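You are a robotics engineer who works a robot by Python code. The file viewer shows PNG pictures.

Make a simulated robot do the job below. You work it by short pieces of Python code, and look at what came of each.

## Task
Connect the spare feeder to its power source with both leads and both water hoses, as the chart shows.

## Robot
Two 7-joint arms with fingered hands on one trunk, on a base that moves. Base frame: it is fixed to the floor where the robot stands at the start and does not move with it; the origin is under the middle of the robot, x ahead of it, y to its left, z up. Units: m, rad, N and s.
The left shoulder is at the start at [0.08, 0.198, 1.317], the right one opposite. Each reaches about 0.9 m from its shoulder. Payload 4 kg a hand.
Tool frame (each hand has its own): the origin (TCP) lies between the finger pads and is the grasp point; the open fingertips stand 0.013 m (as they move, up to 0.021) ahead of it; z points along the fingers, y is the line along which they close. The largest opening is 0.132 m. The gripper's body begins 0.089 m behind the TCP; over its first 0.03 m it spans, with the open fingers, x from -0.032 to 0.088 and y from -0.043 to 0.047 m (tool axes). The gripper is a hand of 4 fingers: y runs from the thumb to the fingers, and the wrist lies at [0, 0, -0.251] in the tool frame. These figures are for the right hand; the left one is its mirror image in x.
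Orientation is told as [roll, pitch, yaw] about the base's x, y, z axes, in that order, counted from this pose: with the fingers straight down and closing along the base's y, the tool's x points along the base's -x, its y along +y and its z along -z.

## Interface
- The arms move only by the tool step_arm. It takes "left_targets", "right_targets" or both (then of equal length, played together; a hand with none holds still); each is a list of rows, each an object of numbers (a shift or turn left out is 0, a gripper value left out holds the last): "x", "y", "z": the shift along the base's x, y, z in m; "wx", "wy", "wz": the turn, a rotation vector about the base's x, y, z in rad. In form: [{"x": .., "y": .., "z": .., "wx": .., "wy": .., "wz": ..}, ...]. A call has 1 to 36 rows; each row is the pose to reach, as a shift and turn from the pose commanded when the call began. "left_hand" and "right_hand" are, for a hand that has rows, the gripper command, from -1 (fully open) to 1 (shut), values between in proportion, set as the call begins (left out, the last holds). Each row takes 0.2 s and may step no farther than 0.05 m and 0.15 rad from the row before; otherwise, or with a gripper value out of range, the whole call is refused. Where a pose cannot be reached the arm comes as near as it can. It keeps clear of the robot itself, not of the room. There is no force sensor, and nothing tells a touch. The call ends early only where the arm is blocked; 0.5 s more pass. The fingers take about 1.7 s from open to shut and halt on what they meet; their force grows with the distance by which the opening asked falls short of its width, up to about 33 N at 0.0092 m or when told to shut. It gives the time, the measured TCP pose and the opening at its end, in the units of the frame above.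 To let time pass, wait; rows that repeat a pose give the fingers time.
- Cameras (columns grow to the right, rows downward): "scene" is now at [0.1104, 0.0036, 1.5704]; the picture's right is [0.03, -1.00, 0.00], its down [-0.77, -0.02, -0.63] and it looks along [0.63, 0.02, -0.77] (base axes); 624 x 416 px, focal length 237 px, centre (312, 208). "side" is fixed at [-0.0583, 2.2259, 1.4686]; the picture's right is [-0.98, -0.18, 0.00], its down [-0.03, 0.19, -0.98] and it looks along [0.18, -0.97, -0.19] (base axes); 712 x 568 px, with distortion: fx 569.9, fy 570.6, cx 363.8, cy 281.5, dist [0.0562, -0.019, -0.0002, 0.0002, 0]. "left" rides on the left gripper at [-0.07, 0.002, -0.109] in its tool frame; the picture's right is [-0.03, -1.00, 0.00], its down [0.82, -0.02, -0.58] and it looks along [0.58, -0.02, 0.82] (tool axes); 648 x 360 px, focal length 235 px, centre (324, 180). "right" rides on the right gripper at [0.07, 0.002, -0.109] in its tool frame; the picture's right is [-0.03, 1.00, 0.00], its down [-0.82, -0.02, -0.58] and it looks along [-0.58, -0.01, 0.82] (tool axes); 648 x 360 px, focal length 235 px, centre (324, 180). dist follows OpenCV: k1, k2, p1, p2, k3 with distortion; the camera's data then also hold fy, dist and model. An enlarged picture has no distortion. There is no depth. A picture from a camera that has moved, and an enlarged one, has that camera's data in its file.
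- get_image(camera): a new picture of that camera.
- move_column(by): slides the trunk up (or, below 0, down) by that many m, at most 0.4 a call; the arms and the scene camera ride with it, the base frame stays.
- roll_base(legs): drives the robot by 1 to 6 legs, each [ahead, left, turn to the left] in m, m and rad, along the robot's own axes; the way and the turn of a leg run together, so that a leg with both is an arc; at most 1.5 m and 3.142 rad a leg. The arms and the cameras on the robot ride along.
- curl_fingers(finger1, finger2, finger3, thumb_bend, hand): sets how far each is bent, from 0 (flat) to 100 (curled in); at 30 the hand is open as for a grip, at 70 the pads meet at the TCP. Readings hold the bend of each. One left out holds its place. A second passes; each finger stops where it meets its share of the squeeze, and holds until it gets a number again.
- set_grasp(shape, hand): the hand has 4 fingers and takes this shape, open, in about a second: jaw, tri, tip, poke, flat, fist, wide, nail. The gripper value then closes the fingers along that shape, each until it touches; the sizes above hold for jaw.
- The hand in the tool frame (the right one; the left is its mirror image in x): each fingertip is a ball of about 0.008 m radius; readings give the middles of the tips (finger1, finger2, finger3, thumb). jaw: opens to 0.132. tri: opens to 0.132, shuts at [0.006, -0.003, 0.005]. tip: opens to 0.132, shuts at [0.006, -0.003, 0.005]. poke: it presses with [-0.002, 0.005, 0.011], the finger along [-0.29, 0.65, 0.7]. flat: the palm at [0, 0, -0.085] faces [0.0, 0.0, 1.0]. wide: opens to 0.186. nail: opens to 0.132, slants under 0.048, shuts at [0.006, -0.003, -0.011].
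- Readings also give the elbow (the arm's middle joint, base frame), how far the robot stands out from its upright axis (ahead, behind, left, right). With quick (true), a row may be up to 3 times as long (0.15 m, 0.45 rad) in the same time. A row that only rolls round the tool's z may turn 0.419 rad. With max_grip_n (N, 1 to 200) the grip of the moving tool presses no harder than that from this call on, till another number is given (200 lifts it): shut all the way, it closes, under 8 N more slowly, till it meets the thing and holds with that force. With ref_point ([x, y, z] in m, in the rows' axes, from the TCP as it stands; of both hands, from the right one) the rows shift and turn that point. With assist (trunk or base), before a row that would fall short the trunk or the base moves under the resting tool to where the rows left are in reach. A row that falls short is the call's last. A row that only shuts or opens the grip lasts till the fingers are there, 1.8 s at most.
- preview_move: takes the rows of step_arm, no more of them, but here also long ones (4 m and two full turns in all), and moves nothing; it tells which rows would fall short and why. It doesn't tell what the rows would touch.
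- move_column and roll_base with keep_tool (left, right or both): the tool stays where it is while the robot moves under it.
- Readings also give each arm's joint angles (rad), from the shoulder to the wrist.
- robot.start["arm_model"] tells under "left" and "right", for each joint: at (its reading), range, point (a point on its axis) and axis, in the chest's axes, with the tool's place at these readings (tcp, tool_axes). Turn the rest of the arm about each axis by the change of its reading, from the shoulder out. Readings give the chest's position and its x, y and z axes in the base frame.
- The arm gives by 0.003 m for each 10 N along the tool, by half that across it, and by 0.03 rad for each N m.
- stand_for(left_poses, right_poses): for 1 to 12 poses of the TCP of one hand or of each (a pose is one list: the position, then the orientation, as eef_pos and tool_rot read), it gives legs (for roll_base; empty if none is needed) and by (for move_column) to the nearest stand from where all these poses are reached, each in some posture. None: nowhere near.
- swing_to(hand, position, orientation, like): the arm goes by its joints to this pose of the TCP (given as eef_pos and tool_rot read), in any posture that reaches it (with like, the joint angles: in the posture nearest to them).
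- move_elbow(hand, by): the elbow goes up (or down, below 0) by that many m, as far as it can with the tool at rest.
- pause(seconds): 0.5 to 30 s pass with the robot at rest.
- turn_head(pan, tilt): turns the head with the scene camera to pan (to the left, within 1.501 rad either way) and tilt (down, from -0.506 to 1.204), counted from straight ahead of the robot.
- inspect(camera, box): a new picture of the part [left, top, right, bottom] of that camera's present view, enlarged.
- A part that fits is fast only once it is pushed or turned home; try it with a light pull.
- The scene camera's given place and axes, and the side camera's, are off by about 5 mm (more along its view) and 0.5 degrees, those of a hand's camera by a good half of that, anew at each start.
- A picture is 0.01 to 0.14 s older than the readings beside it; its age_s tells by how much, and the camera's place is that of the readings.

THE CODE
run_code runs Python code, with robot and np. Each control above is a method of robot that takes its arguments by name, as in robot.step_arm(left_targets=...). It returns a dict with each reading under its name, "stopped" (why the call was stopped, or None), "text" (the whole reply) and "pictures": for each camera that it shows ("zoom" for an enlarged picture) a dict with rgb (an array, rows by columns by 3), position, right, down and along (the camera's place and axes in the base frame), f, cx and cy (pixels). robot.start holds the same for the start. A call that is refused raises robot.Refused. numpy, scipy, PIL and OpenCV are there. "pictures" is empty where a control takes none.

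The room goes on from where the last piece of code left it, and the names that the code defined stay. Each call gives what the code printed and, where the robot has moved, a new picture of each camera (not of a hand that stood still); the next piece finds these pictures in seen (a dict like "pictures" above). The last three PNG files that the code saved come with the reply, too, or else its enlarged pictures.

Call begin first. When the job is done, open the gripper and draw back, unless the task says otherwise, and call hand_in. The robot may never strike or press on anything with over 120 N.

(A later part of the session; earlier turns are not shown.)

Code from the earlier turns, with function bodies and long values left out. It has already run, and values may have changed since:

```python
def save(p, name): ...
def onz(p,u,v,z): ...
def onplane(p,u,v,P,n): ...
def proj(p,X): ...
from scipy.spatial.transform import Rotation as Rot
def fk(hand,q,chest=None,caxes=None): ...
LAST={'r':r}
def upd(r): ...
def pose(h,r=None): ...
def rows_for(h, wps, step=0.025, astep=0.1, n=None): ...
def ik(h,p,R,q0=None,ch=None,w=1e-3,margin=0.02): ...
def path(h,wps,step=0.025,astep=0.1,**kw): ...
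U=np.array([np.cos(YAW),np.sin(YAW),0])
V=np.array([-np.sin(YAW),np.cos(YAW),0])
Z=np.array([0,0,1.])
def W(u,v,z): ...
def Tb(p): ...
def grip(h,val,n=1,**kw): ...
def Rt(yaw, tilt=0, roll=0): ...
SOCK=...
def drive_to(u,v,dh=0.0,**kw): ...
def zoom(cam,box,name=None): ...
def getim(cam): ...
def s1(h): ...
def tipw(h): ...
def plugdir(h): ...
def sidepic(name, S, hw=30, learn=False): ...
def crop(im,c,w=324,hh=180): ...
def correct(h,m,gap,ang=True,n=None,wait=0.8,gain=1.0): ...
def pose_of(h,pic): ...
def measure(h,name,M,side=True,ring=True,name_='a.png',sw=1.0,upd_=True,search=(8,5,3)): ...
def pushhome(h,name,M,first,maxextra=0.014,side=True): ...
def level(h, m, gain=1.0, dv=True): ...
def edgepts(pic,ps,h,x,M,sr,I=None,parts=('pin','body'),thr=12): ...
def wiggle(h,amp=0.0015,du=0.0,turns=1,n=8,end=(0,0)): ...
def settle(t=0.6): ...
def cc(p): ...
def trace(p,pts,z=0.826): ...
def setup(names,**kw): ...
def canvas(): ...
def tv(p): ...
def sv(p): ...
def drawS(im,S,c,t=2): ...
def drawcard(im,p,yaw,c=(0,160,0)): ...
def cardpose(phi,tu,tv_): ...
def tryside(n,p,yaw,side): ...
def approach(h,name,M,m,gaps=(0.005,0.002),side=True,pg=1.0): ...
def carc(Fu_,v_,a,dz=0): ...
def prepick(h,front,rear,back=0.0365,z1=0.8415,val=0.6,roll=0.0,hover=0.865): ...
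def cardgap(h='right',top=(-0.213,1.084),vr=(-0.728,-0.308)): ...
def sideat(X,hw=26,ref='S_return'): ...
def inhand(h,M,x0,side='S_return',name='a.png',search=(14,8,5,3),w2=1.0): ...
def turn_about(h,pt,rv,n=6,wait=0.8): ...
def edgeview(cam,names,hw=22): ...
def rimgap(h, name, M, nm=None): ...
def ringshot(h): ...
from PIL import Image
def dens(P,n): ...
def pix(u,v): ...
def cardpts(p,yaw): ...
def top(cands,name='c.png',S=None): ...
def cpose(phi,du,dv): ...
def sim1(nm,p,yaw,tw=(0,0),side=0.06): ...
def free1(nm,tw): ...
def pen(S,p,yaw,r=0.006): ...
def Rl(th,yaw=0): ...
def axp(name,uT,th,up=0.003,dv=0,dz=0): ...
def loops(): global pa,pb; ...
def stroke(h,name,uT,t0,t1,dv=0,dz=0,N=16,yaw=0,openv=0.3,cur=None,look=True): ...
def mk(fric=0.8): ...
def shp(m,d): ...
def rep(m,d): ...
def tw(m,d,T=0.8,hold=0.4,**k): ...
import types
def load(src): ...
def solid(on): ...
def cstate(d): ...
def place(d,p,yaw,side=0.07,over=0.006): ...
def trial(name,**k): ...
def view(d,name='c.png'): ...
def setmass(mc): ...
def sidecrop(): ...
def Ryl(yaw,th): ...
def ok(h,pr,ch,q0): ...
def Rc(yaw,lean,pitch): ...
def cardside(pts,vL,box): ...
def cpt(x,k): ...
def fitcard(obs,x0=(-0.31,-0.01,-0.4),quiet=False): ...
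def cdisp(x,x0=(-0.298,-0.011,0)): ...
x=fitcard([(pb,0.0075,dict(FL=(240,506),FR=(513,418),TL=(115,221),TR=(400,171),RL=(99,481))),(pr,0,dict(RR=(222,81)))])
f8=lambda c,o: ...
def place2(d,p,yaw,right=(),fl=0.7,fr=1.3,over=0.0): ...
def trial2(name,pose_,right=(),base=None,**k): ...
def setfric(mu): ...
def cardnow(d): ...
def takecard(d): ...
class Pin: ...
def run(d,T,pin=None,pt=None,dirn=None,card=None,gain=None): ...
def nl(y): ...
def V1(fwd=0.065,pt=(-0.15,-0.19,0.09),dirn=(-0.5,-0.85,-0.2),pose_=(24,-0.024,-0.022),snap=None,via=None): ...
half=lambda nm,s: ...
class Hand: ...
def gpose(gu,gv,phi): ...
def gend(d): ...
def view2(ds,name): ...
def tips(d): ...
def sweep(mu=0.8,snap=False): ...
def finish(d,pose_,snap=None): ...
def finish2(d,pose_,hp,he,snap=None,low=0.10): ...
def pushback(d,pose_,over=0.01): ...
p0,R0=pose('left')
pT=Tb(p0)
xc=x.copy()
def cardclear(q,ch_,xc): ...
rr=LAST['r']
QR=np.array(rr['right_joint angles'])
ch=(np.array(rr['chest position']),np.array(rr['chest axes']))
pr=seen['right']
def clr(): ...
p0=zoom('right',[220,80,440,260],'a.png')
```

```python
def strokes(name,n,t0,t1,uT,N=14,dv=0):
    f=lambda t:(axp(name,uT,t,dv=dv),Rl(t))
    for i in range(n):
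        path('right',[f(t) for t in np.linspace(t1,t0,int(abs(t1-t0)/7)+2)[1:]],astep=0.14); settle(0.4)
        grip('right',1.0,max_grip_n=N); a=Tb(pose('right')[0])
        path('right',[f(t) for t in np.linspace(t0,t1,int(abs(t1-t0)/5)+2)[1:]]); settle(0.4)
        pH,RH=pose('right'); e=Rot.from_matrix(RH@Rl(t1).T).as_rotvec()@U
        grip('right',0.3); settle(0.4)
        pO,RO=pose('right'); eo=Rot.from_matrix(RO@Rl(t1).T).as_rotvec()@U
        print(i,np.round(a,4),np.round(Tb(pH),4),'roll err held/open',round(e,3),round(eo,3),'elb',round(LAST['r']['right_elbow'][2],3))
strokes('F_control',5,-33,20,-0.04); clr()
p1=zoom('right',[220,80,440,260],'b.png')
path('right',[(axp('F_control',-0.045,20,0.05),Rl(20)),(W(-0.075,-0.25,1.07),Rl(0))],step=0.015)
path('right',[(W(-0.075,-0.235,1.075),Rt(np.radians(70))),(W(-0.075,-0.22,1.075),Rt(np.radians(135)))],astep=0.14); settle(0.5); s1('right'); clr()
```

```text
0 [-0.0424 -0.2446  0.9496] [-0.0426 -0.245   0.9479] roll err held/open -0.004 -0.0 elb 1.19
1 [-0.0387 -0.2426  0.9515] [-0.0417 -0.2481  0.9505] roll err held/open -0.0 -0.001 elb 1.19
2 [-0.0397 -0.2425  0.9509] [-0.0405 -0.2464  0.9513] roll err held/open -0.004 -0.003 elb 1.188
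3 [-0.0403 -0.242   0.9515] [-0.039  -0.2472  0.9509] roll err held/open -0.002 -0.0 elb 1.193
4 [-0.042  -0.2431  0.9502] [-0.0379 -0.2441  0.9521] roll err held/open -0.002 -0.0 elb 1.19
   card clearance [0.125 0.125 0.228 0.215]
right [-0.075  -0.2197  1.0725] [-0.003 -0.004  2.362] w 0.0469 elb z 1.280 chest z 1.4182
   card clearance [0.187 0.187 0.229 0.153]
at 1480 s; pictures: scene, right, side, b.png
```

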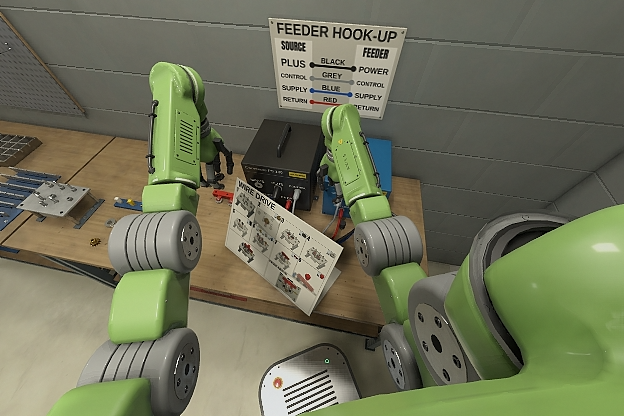

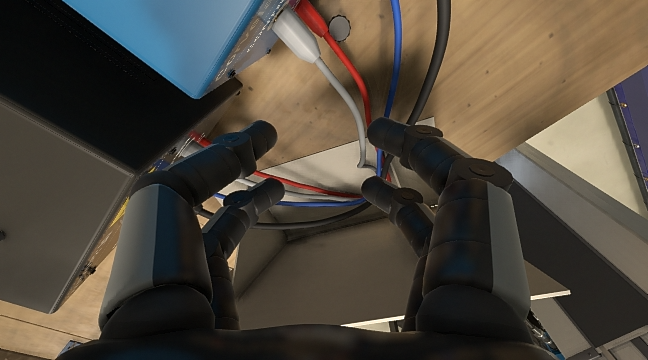

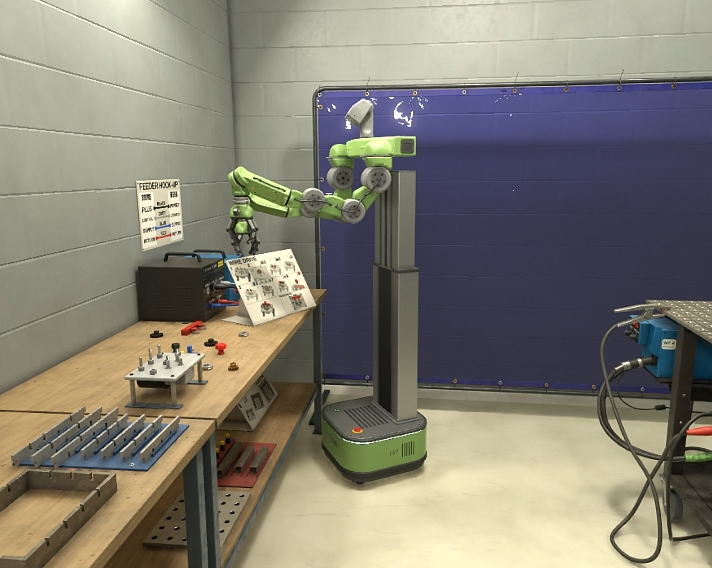

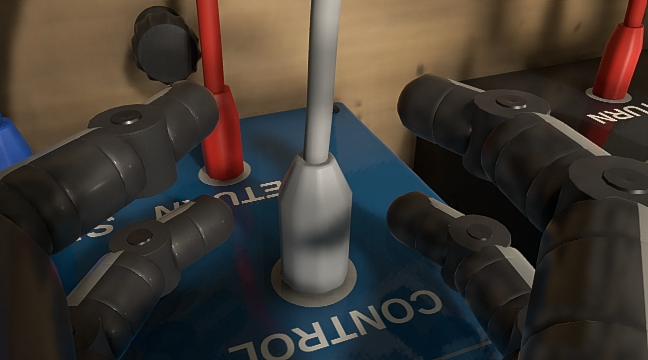

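```python
path('right',[(W(-0.08,-0.235,1.095),Rt(np.radians(140)))]); grip('right',-0.8); settle(0.4); s1('right')
pr=zoom('right',[230,100,450,260],'a.png')
```

```text
right [-0.0798 -0.2353  1.0965] [-0.001 -0.004  2.439] w 0.1199 elb z 1.288 chest z 1.4096
at 1483 s; pictures: scene, right, side, a.png
```

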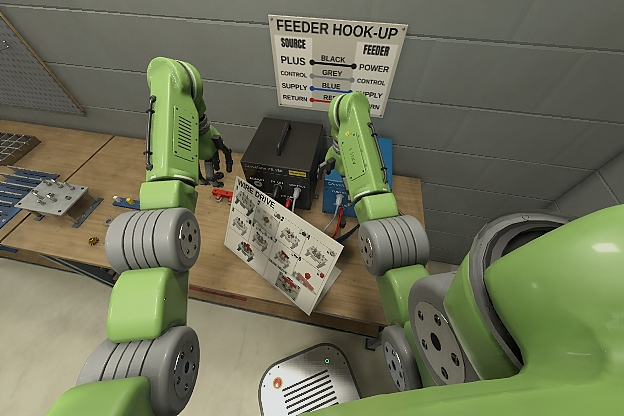

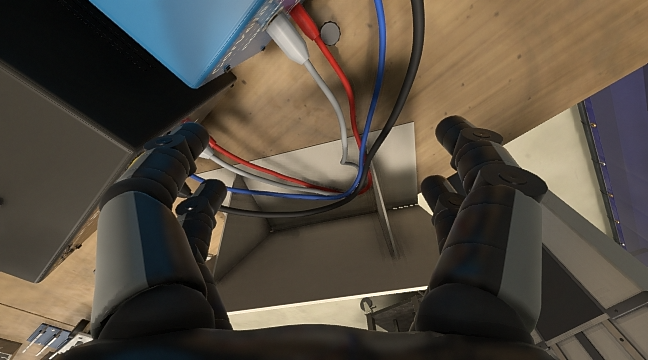

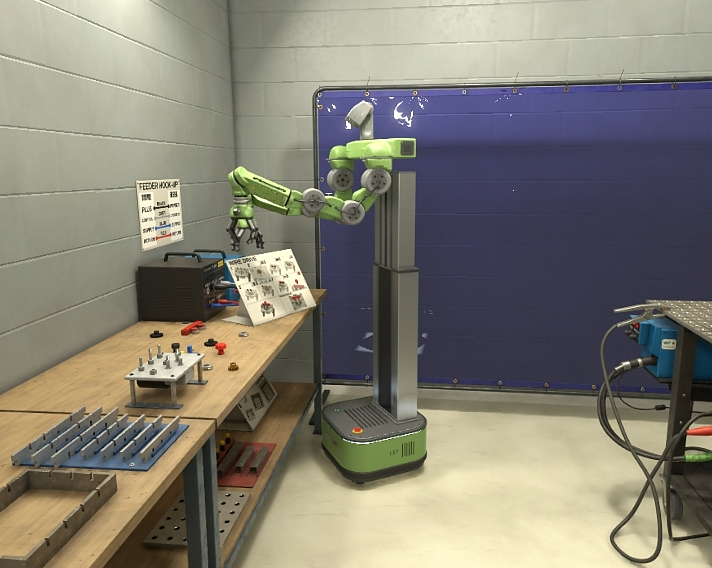

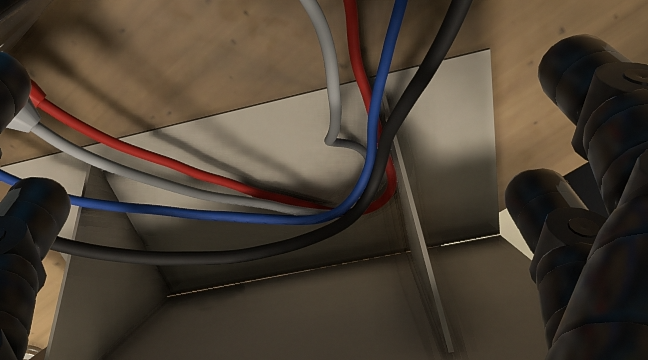

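```python
def toplug(name,dv=0,uT=-0.041):
    grip('right',0.3)
    path('right',[(W(-0.08,-0.26,1.095),Rt(np.radians(70))),(W(-0.08,SOCK[name][0],1.09),Rt(0))],astep=0.14)
    path('right',[(axp(name,-0.05,20,0.07,dv=dv),Rl(20)),(axp(name,uT,20,0.03,dv=dv),Rl(20))],step=0.02); settle(0.4)
    pr=getim('right'); c=proj(pr,W(-0.03,*SOCK[name])); print('plug should be at',np.round(c[:2])); 
    return pr
def lookbay(fromname=None,dv=0):
    if fromname: path('right',[(axp(fromname,-0.045,20,0.05,dv=dv),Rl(20)),(W(-0.08,SOCK[fromname][0],1.08),Rl(0))],step=0.02)
    path('right',[(W(-0.08,-0.26,1.095),Rt(np.radians(70))),(W(-0.08,-0.235,1.095),Rt(np.radians(140)))],astep=0.14); grip('right',-0.8); settle(0.4); s1('right')
    return zoom('right',[230,100,450,260],'a.png')
r=robot.move_column(by=1.43-LAST['r']['chest position'][2]); upd(r); s1('left'); s1('right')
pr=toplug('F_power',dv=0.002); s1('right'); clr()
```

```text
left [-0.1699  0.097   1.1911] [-0.002 -0.005 -1.576] w 0.0399 elb z 1.357 chest z 1.4278
right [-0.0822 -0.2357  1.1161] [-0.    -0.001  2.439] w 0.1199 elb z 1.300 chest z 1.4278
plug should be at [315. 160.]
right [-0.0411 -0.3592  0.9766] [0.348 0.003 0.004] w 0.0467 elb z 1.194 chest z 1.4326
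   card clearance [0.177 0.179 0.283 0.261]
at 1494 s; pictures: scene, right, left, side
```

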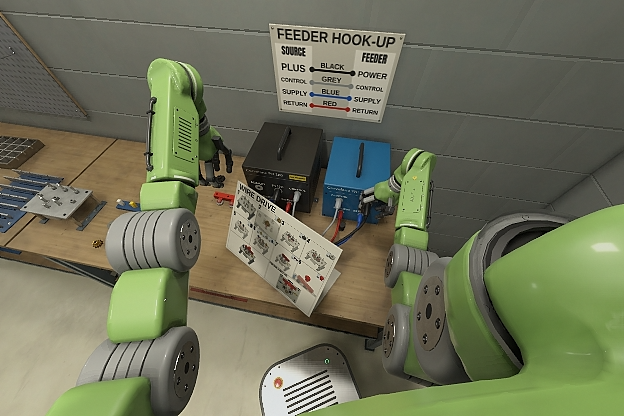

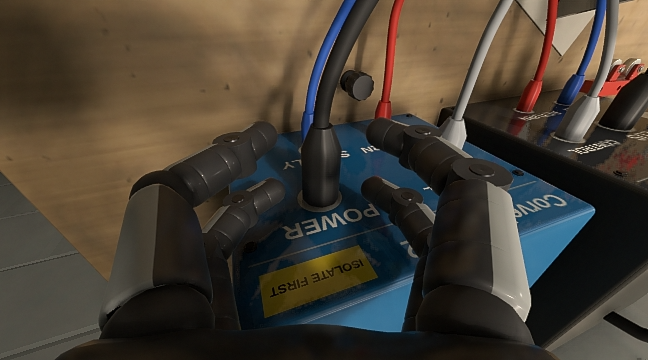

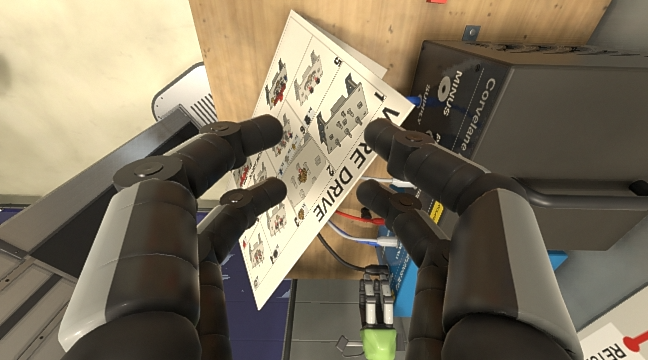

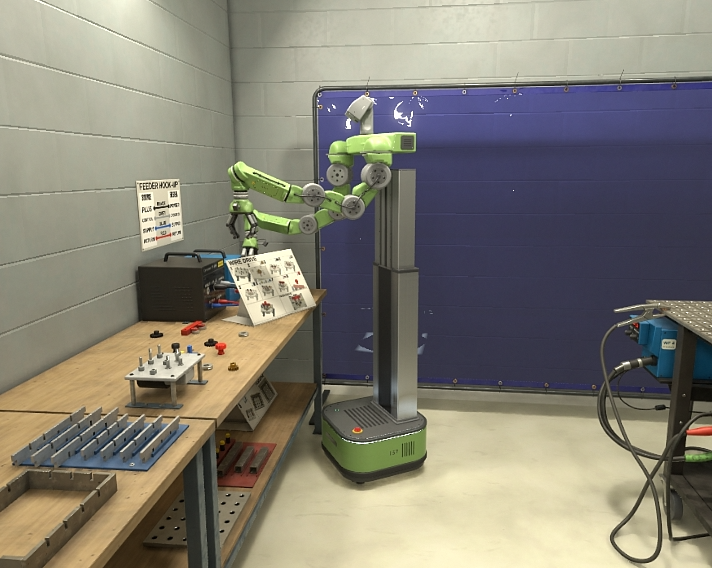

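```python
path('right',[(axp('F_power',-0.041,20,dv=0.002),Rl(20))],step=0.008); settle(0.4); s1('right')
strokes('F_power',3,-40,20,-0.041,N=16,dv=0.002); clr()
p1=zoom('right',[220,80,440,260],'b.png')
pr=lookbay('F_power',0.002)
```

```text
right [-0.0397 -0.3565  0.9508] [ 0.351 -0.007 -0.003] w 0.0467 elb z 1.182 chest z 1.4326
0 [-0.0413 -0.3532  0.9487] [-0.0416 -0.3524  0.9436] roll err held/open 0.002 0.003 elb 1.178
1 [-0.0412 -0.3514  0.9502] [-0.0416 -0.3538  0.9485] roll err held/open -0.01 -0.008 elb 1.181
2 [-0.0414 -0.3512  0.948 ] [-0.0416 -0.3528  0.9428] roll err held/open 0.001 0.002 elb 1.181
   card clearance [0.168 0.17  0.278 0.265]
right [-0.0785 -0.2361  1.0932] [0.006 0.01  2.446] w 0.1185 elb z 1.281 chest z 1.4169
at 1534 s; pictures: scene, right, side, b.png, a.png
```

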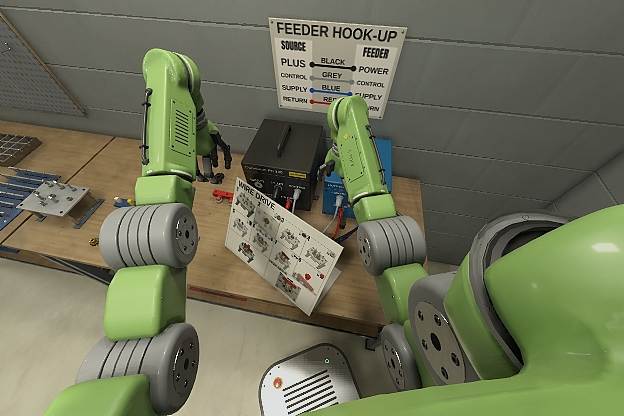

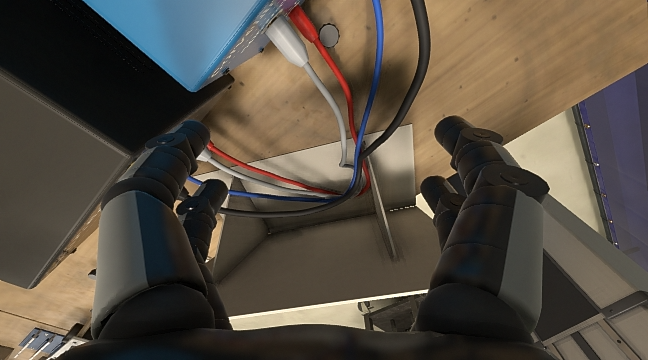

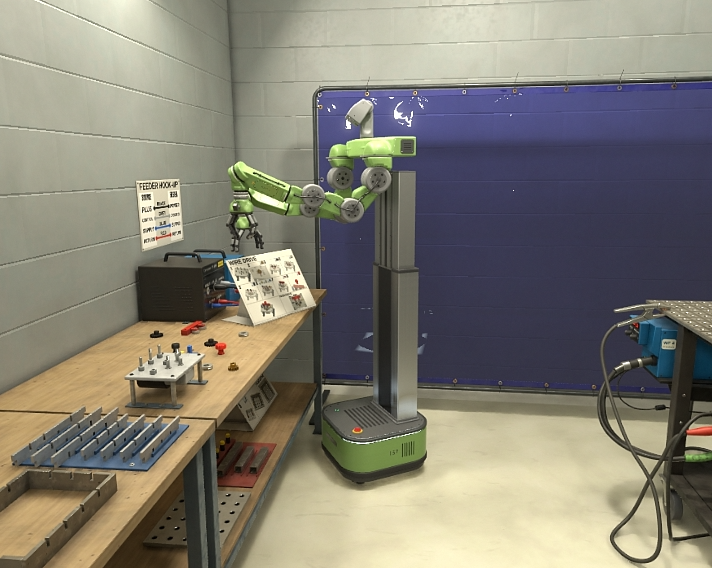

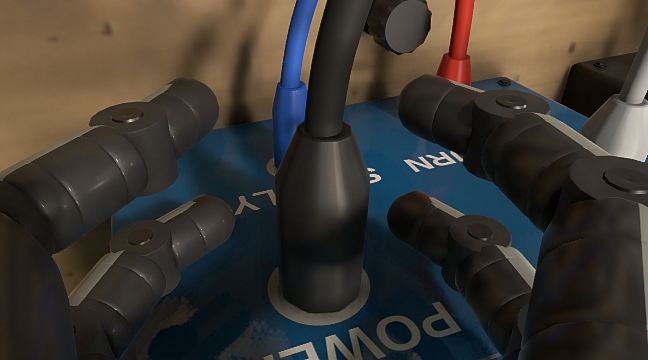

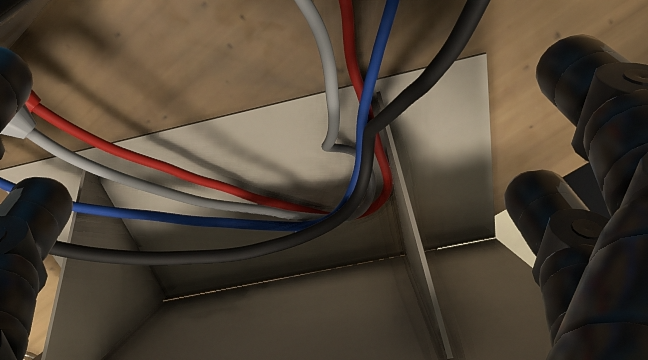

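```python
def ctcp(x,z=1.072): return W(x[0]+0.1445*np.cos(x[2]),x[1]+0.1445*np.sin(x[2]),z),Rt(np.pi/2+x[2])
s1('left')
pT,RT=ctcp(xc)
path('left',[(pT+0.09*Z,RT),(pT+0.04*Z,RT)],step=0.02); settle(0.5); s1('left')
pl=getim('left'); save(pl,'b.png')
for k in ['TL','TR']: print(k,np.round(proj(pl,W(*cpt(xc,k)))[:2]))
print('edge mid',np.round(proj(pl,W(*(cpt(xc,'TL')+cpt(xc,'TR'))/2))[:2]))
```

```text
left [-0.1702  0.0978  1.1922] [-0.002 -0.005 -1.576] w 0.0399 elb z 1.350 chest z 1.4169
left [-0.1899 -0.0849  1.1121] [-0.001 -0.002 -2.045] w 0.0399 elb z 1.284 chest z 1.4172
TL [  484. -1802.]
TR [327. 312.]
edge mid [340. 145.]
at 1538 s; pictures: scene, left, side, b.png
```

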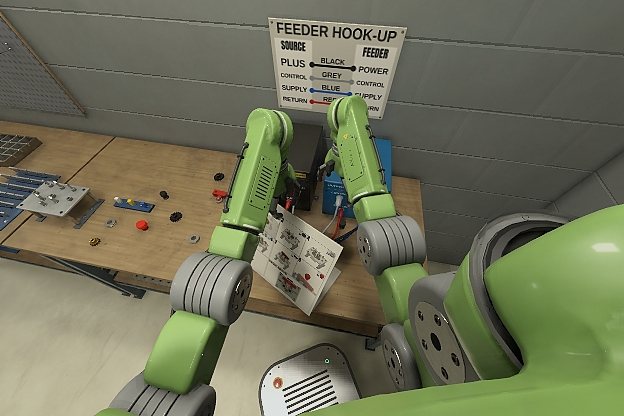

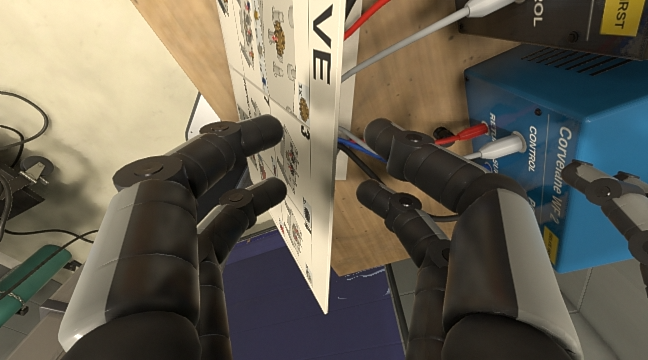

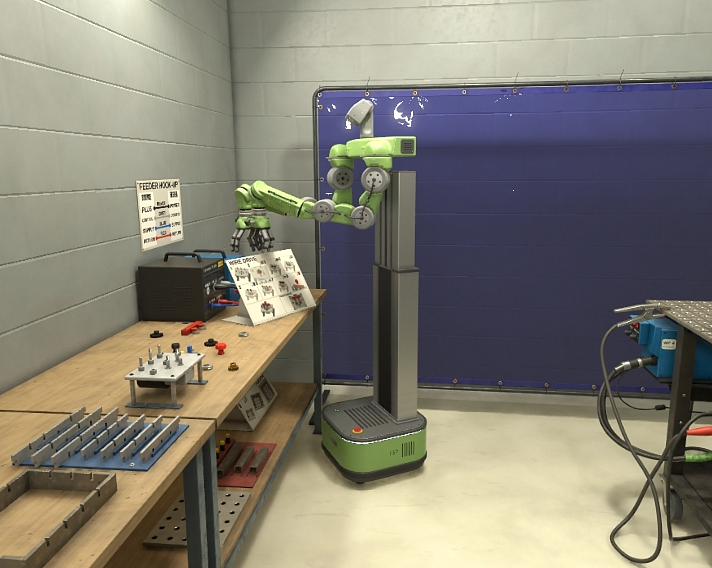

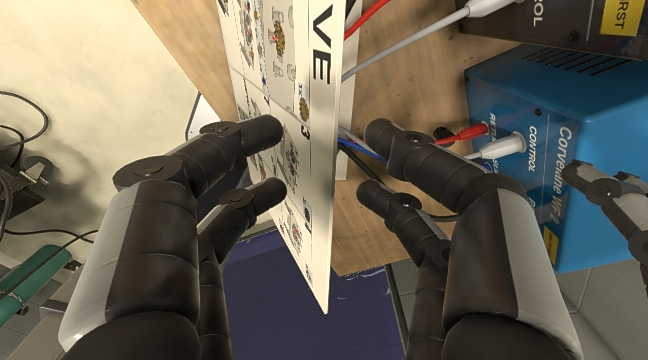

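```python
path('left',[(pT,RT)],step=0.01); settle(0.5); grip('left',1.0,max_grip_n=20); s1('left'); Z0=Tb(pose('left')[0])[2]
def cx(phi,du,dv):
    p_,y_,_=cpose(phi,du,dv); return np.array([p_[0],p_[1],y_])
xg=cx(25,-0.022,-0.024); lg=np.array([-np.sin(xg[2]),np.cos(xg[2]),0])
path('left',[ctcp(xg+0.012*lg,Z0+0.0015)],step=0.004,astep=0.02); settle(0.8); s1('left')
pr=zoom('right',[230,100,450,260],'a.png')
pb=zoom('side',[200,210,360,340],'b.png')
```

```text
left [-0.1917 -0.0858  1.0745] [-0.013  0.012 -2.037] w 0.0017 elb z 1.262 chest z 1.4172
left [-0.1743 -0.0467  1.0773] [-0.001 -0.001 -2.007] w 0.0017 elb z 1.268 chest z 1.418
at 1547 s; pictures: scene, left, side, a.png, b.png
```

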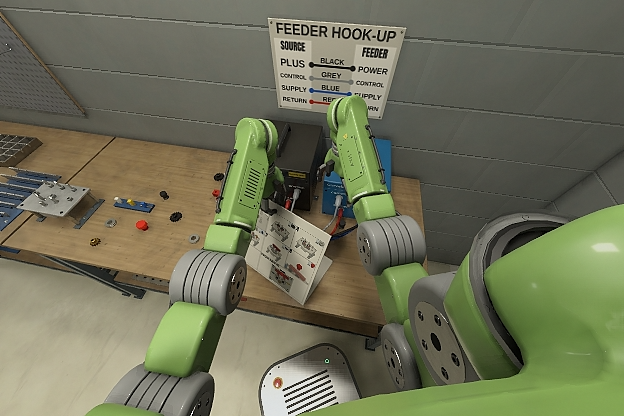

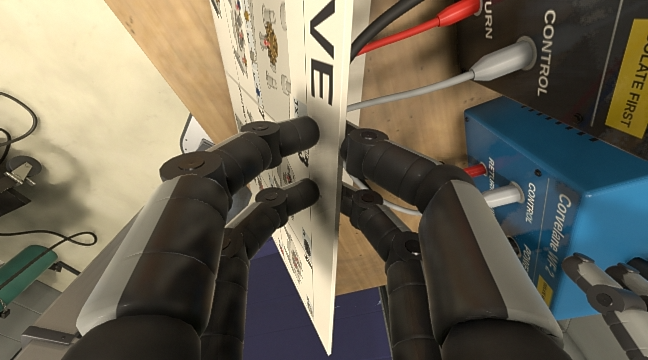

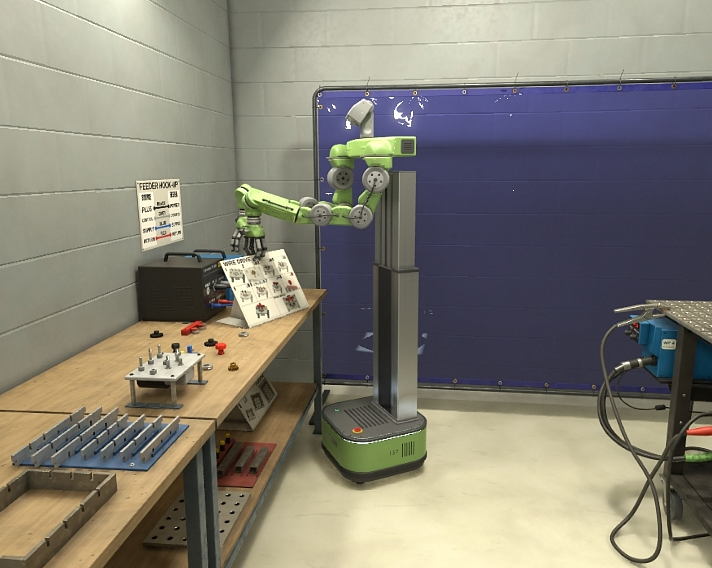

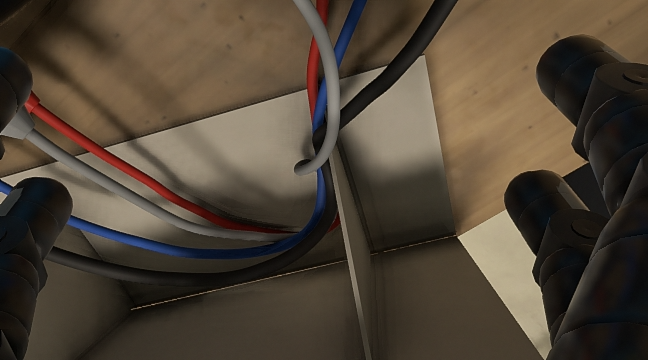

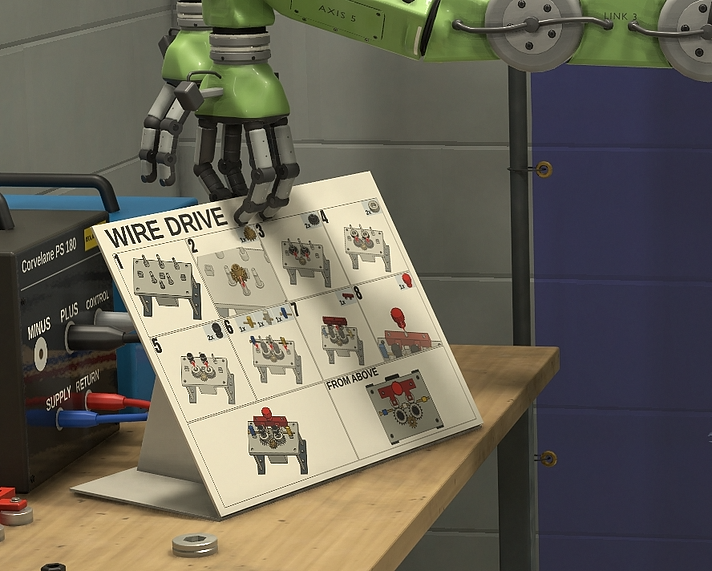

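```python
path('left',[ctcp(xg,Z0+0.0005)],step=0.004,astep=0.02); settle(0.4)
path('left',[ctcp(xg,Z0-0.002)],step=0.004); settle(0.6); s1('left')
B0=zoom('side',[200,210,360,340],'b.png')['rgb'].copy()
grip('left',0.4); settle(2.0); s1('left')
pr=zoom('right',[230,100,450,260],'a.png')
pb=zoom('side',[200,210,360,340],'b.png')
Image.fromarray(np.dstack([B0.mean(2),pb['rgb'].mean(2),pb['rgb'].mean(2)]).astype(np.uint8)).save('c.png')
```

```text
left [-0.1791 -0.055   1.0743] [ 0.005  0.002 -2.011] w 0.0017 elb z 1.263 chest z 1.4185
left [-0.1813 -0.0553  1.0695] [ 0.007 -0.011 -2.009] w 0.0397 elb z 1.259 chest z 1.4189
at 1553 s; pictures: scene, left, side, a.png, b.png, c.png
```

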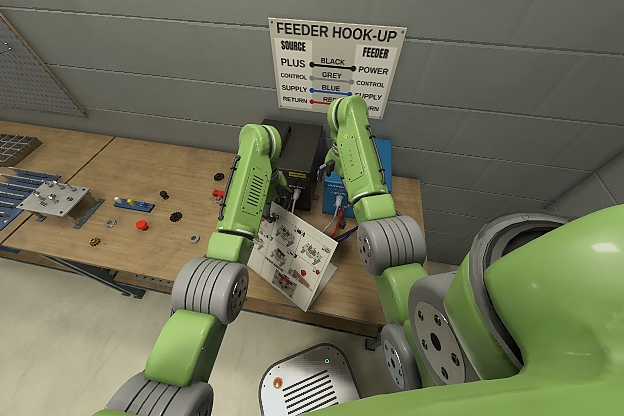

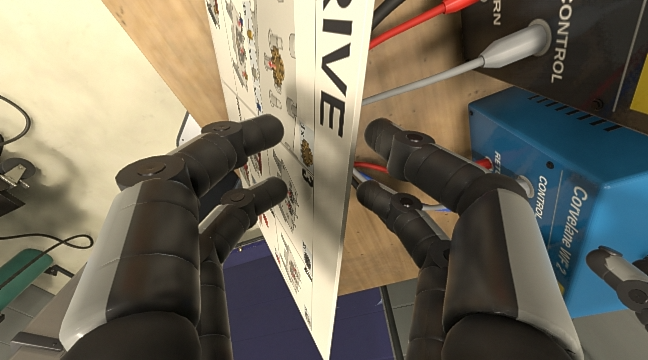

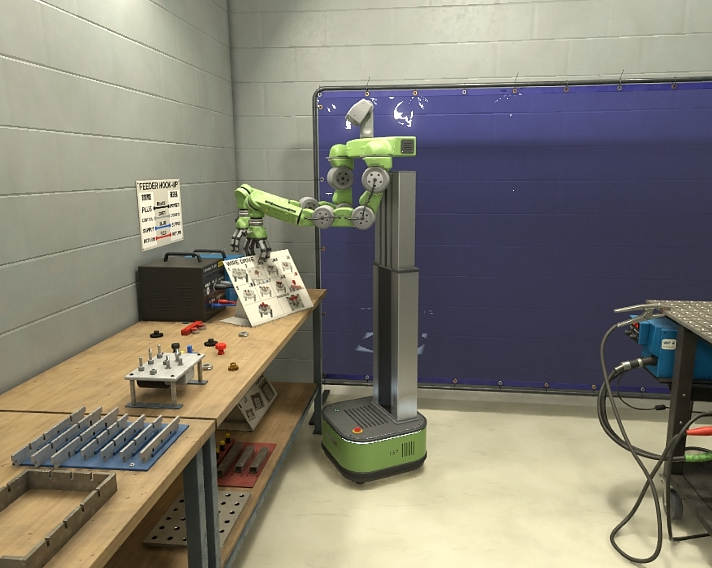

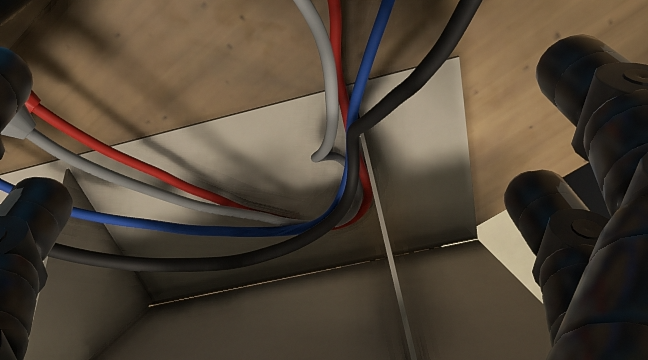

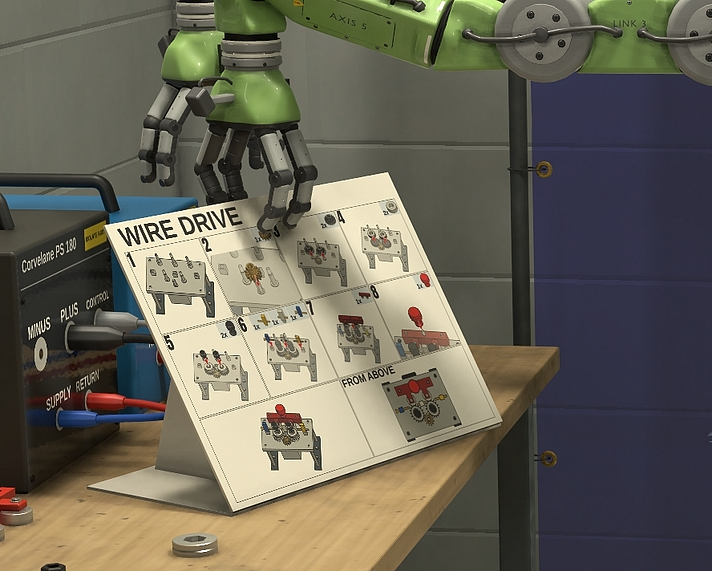

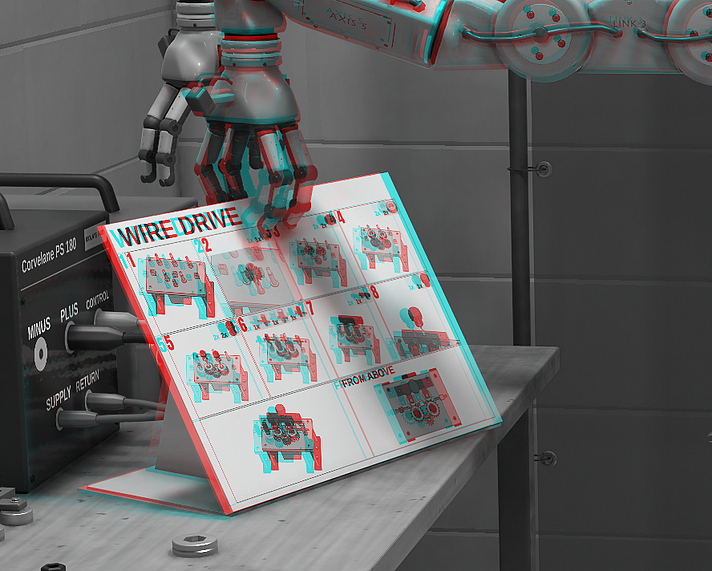

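```python
xc=fitcard([(pb,0.0075,dict(FL=(233,512),FR=(502,424),TL=(105,224),TR=(387,173),RL=(88,487))),(pr,0,dict(RR=(459,57)))])
print(cdisp(xc))
x2=fitcard([(pb,0.0075,dict(FL=(233,512),FR=(502,424),TL=(105,224),TR=(387,173),RL=(88,487)))]); print(cdisp(x2))
print('RR',Tb(onz(pr,459,57,0.822)),cpt(xc,'RR'))
```

```text
front centre [-0.3131 -0.0059] yaw -25.8 rms mm 1.4
{0: ([-0.015, 0.005], 0.016), 0.075: ([-0.023, -0.028], 0.036), 0.099: ([-0.025, -0.038], 0.045)}
front centre [-0.3121 -0.0089] yaw -25.7 rms mm 1.4
{0: ([-0.014, 0.002], 0.014), 0.075: ([-0.021, -0.03], 0.037), 0.099: ([-0.024, -0.041], 0.047)}
RR [-0.2284 -0.2789  0.822 ] [-0.2275 -0.2793  0.821 ]
at 1553 s; pictures: none, as the robot has not moved
```

```python
def axp(name,uT,th,up=0.0045,dv=0,dz=0):
    v,z=SOCK[name]; t=np.radians(th)
    return W(uT,v+dv-up*np.sin(t),z+dz+up*np.cos(t))
p0,R0=pose('left'); path('left',[(p0+0.04*Z+0.005*U,R0)],step=0.01)
r=robot.move_column(by=1.43-LAST['r']['chest position'][2]); upd(r)
pr=toplug('F_power',dv=0.002); s1('right'); clr()
path('right',[(axp('F_power',-0.041,20,dv=0.002),Rl(20))],step=0.008); settle(0.4); s1('right')
p1=zoom('right',[220,80,440,260],'b.png')
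```

```text
plug should be at [325. 159.]
right [-0.0402 -0.3658  0.9761] [ 0.35   0.001 -0.007] w 0.0456 elb z 1.187 chest z 1.432
   card clearance [0.191 0.193 0.284 0.26 ]
right [-0.041  -0.3564  0.9518] [0.349 0.003 0.   ] w 0.0456 elb z 1.179 chest z 1.432
at 1567 s; pictures: scene, right, left, side, b.png
```

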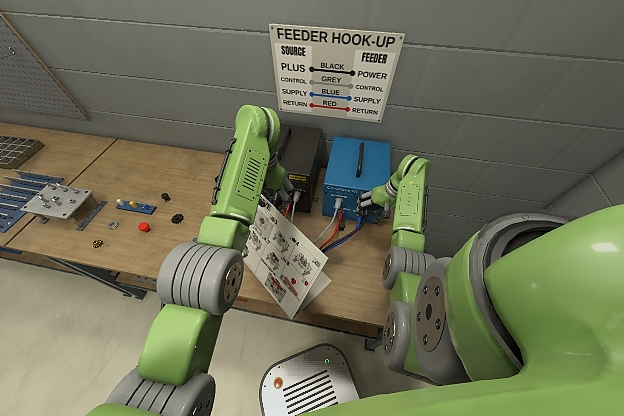

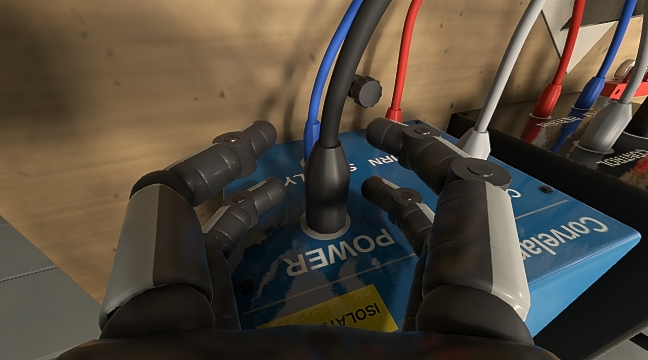

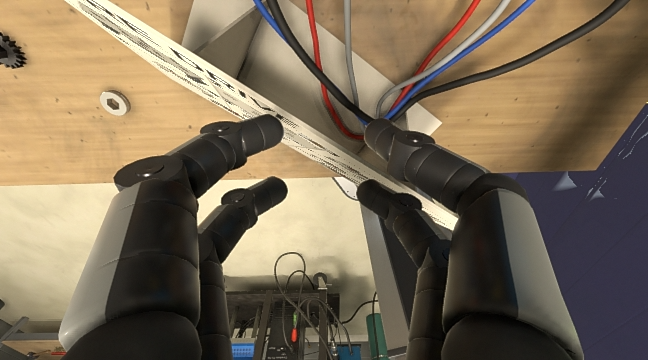

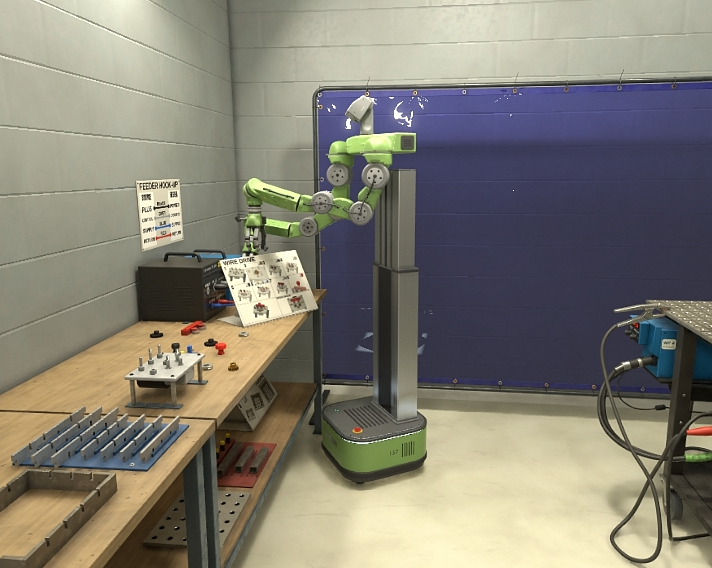

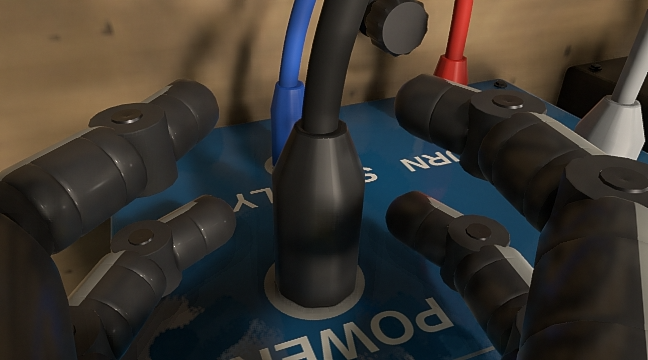

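```python
strokes('F_power',3,-38,20,-0.041,N=14,dv=0.002); clr()
p1=zoom('right',[220,80,440,260],'b.png')
pr=lookbay('F_power',0.002)
```

```text
0 [-0.0417 -0.3497  0.9483] [-0.0415 -0.355   0.9511] roll err held/open -0.003 -0.0 elb 1.181
1 [-0.0437 -0.3512  0.9506] [-0.0419 -0.3559  0.9496] roll err held/open -0.008 -0.005 elb 1.178
2 [-0.0415 -0.3512  0.9505] [-0.0407 -0.355   0.9501] roll err held/open -0.003 -0.001 elb 1.177
   card clearance [0.181 0.181 0.275 0.261]
right [-0.0796 -0.2359  1.0909] [-0.006 -0.005  2.443] w 0.1186 elb z 1.283 chest z 1.4184
at 1608 s; pictures: scene, right, side, b.png, a.png
```

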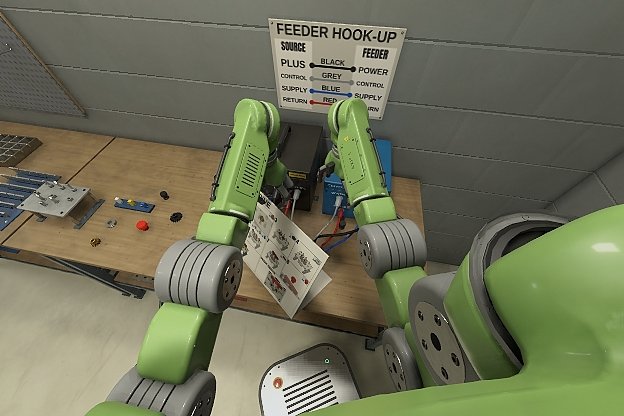

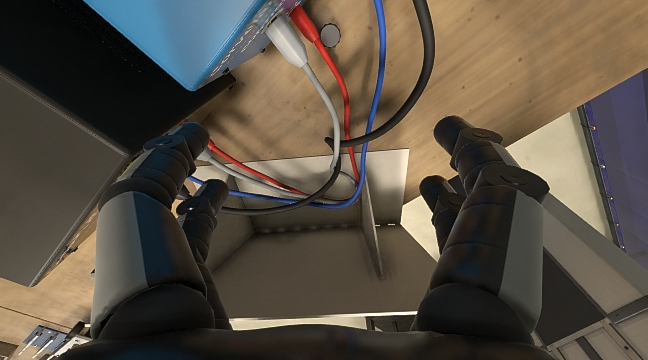

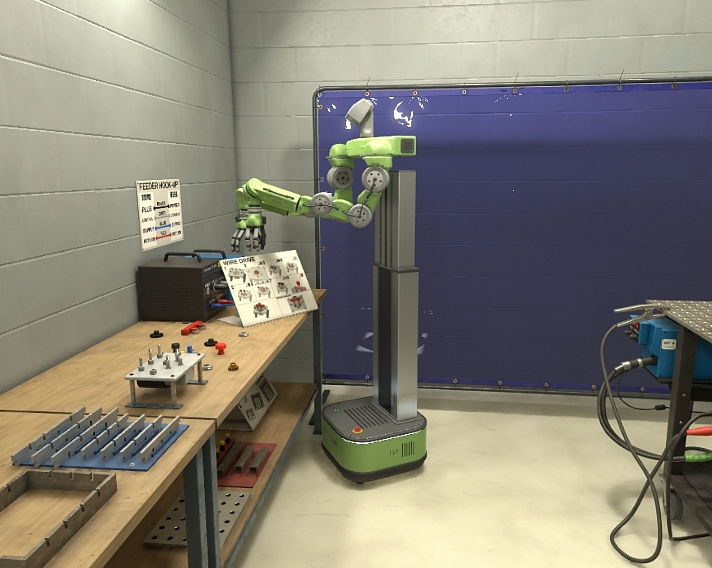

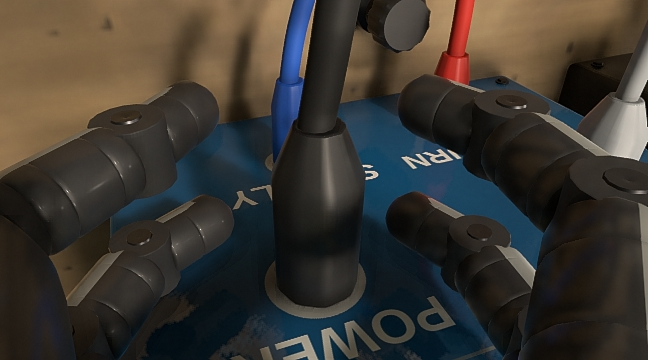

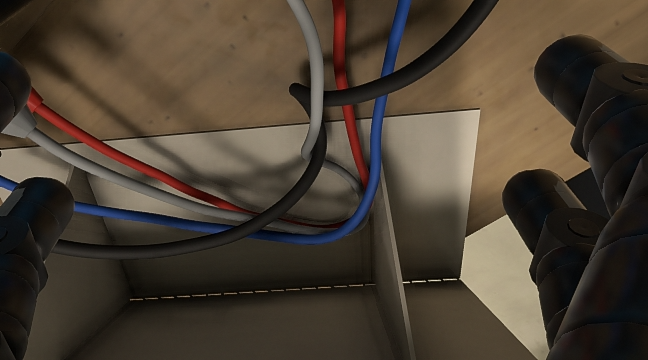

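```python
s1('left'); print(LAST['r']['left_joint angles'],LAST['r']['left_tool_rot'],LAST['r']['left_eef_pos'])
print(np.round(R0,3)); print(np.round(pose('left')[1],3)); print(Tb(p0)); print(U,V,Z)
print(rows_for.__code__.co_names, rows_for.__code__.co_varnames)
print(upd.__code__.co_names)
pl=getim('left'); save(pl,'a.png')
pb=zoom('side',[200,210,360,340],'b.png')
```

```text
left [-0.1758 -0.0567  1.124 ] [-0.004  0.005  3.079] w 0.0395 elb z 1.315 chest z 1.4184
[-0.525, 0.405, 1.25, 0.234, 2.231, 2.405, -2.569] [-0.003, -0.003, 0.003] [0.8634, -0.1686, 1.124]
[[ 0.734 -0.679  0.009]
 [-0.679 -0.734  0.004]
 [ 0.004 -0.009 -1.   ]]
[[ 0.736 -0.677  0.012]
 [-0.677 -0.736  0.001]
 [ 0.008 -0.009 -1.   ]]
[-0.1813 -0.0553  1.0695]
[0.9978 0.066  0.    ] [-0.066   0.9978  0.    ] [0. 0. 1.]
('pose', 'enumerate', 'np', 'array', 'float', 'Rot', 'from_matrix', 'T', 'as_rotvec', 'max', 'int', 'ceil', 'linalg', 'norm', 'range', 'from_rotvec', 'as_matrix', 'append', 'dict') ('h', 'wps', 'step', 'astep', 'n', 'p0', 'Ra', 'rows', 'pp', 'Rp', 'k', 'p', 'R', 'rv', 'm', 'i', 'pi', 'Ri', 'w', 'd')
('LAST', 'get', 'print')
at 1608 s; pictures: a.png, b.png
```

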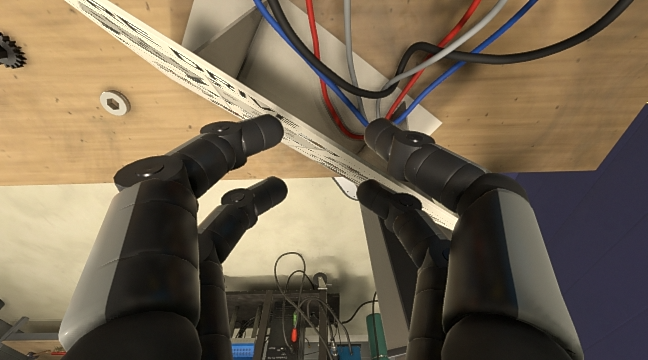

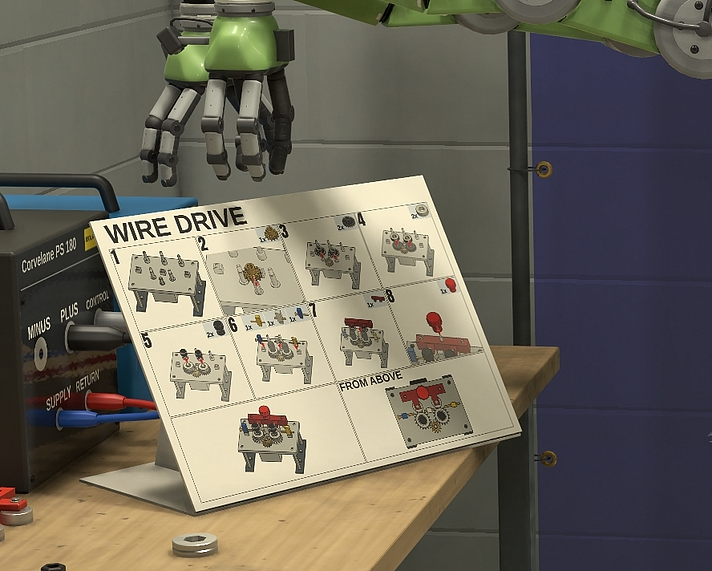

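```python
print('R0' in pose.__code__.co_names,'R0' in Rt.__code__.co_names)
R0=np.diag([-1.,1,-1]); print(np.round(Rt(0),4)); s1('left'); s1('right')
import builtins
names=set()
for k,f in list(globals().items()):
    if isinstance(f,types.FunctionType): names|={n for n in f.__code__.co_names if n in globals() and not isinstance(globals()[n],(types.FunctionType,types.ModuleType,type))}
print(sorted(names))
xc=fitcard([(pb,0.0075,dict(FL=(194,512),FR=(521,433),TL=(92,222),TR=(421,176),RL=(79,480))),(pr,0,dict(RR=(479,109)))],x0=(-0.31,0,-0.6))
print(cdisp(xc))
```

```text
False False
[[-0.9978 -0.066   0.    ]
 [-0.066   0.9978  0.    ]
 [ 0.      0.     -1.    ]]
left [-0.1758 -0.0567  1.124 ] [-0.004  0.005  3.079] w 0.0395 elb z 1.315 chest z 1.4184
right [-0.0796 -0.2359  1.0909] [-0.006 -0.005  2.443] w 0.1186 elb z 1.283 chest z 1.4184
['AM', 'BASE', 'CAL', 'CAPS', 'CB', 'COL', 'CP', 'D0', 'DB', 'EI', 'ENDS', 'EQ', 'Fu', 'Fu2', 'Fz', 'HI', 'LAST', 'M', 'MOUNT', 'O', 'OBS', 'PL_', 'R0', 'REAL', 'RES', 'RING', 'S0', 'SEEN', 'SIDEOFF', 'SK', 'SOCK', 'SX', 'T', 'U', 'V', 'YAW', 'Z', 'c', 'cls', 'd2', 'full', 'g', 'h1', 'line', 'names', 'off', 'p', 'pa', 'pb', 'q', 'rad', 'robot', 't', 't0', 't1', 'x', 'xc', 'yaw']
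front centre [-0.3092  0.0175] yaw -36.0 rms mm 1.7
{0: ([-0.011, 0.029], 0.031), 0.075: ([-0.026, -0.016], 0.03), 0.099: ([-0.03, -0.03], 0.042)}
at 1608 s; pictures: none, as the robot has not moved
```

```python
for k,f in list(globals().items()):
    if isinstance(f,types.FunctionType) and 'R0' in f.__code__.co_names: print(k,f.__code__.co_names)
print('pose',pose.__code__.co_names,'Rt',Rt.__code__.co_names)
rr=LAST['r']; ch=(np.array(rr['chest position']),np.array(rr['chest axes']))
for hnd in ('left','right'):
    P,Rf=fk(hnd,np.array(rr[hnd+'_joint angles']),*ch); print(hnd,np.round(np.degrees(Rot.from_matrix(Rf@pose(hnd)[1].T).magnitude()),2),rr[hnd+'_tool_rot'])
```

```text
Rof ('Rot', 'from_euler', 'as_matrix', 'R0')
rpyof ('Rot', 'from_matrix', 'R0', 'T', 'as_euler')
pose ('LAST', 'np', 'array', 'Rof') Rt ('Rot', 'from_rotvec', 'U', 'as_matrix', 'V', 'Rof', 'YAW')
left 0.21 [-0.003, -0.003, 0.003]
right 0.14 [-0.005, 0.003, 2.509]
at 1608 s; pictures: none, as the robot has not moved
```

```python
pT,RT=ctcp(xc)
path('left',[(pT+0.055*Z,RT),(pT+0.04*Z,RT)],step=0.015); settle(0.5); s1('left')
pl=getim('left')
print('TR',np.round(proj(pl,W(*cpt(xc,'TR')))[:2]),'edge mid',np.round(proj(pl,W(*(cpt(xc,'TL')+cpt(xc,'TR'))/2))[:2]))
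```

```text
left [-0.1942 -0.0678  1.1099] [-0.002  0.004 -2.201] w 0.0395 elb z 1.280 chest z 1.4184
TR [328. 314.] edge mid [342. 146.]
at 1612 s; pictures: scene, left, side
```

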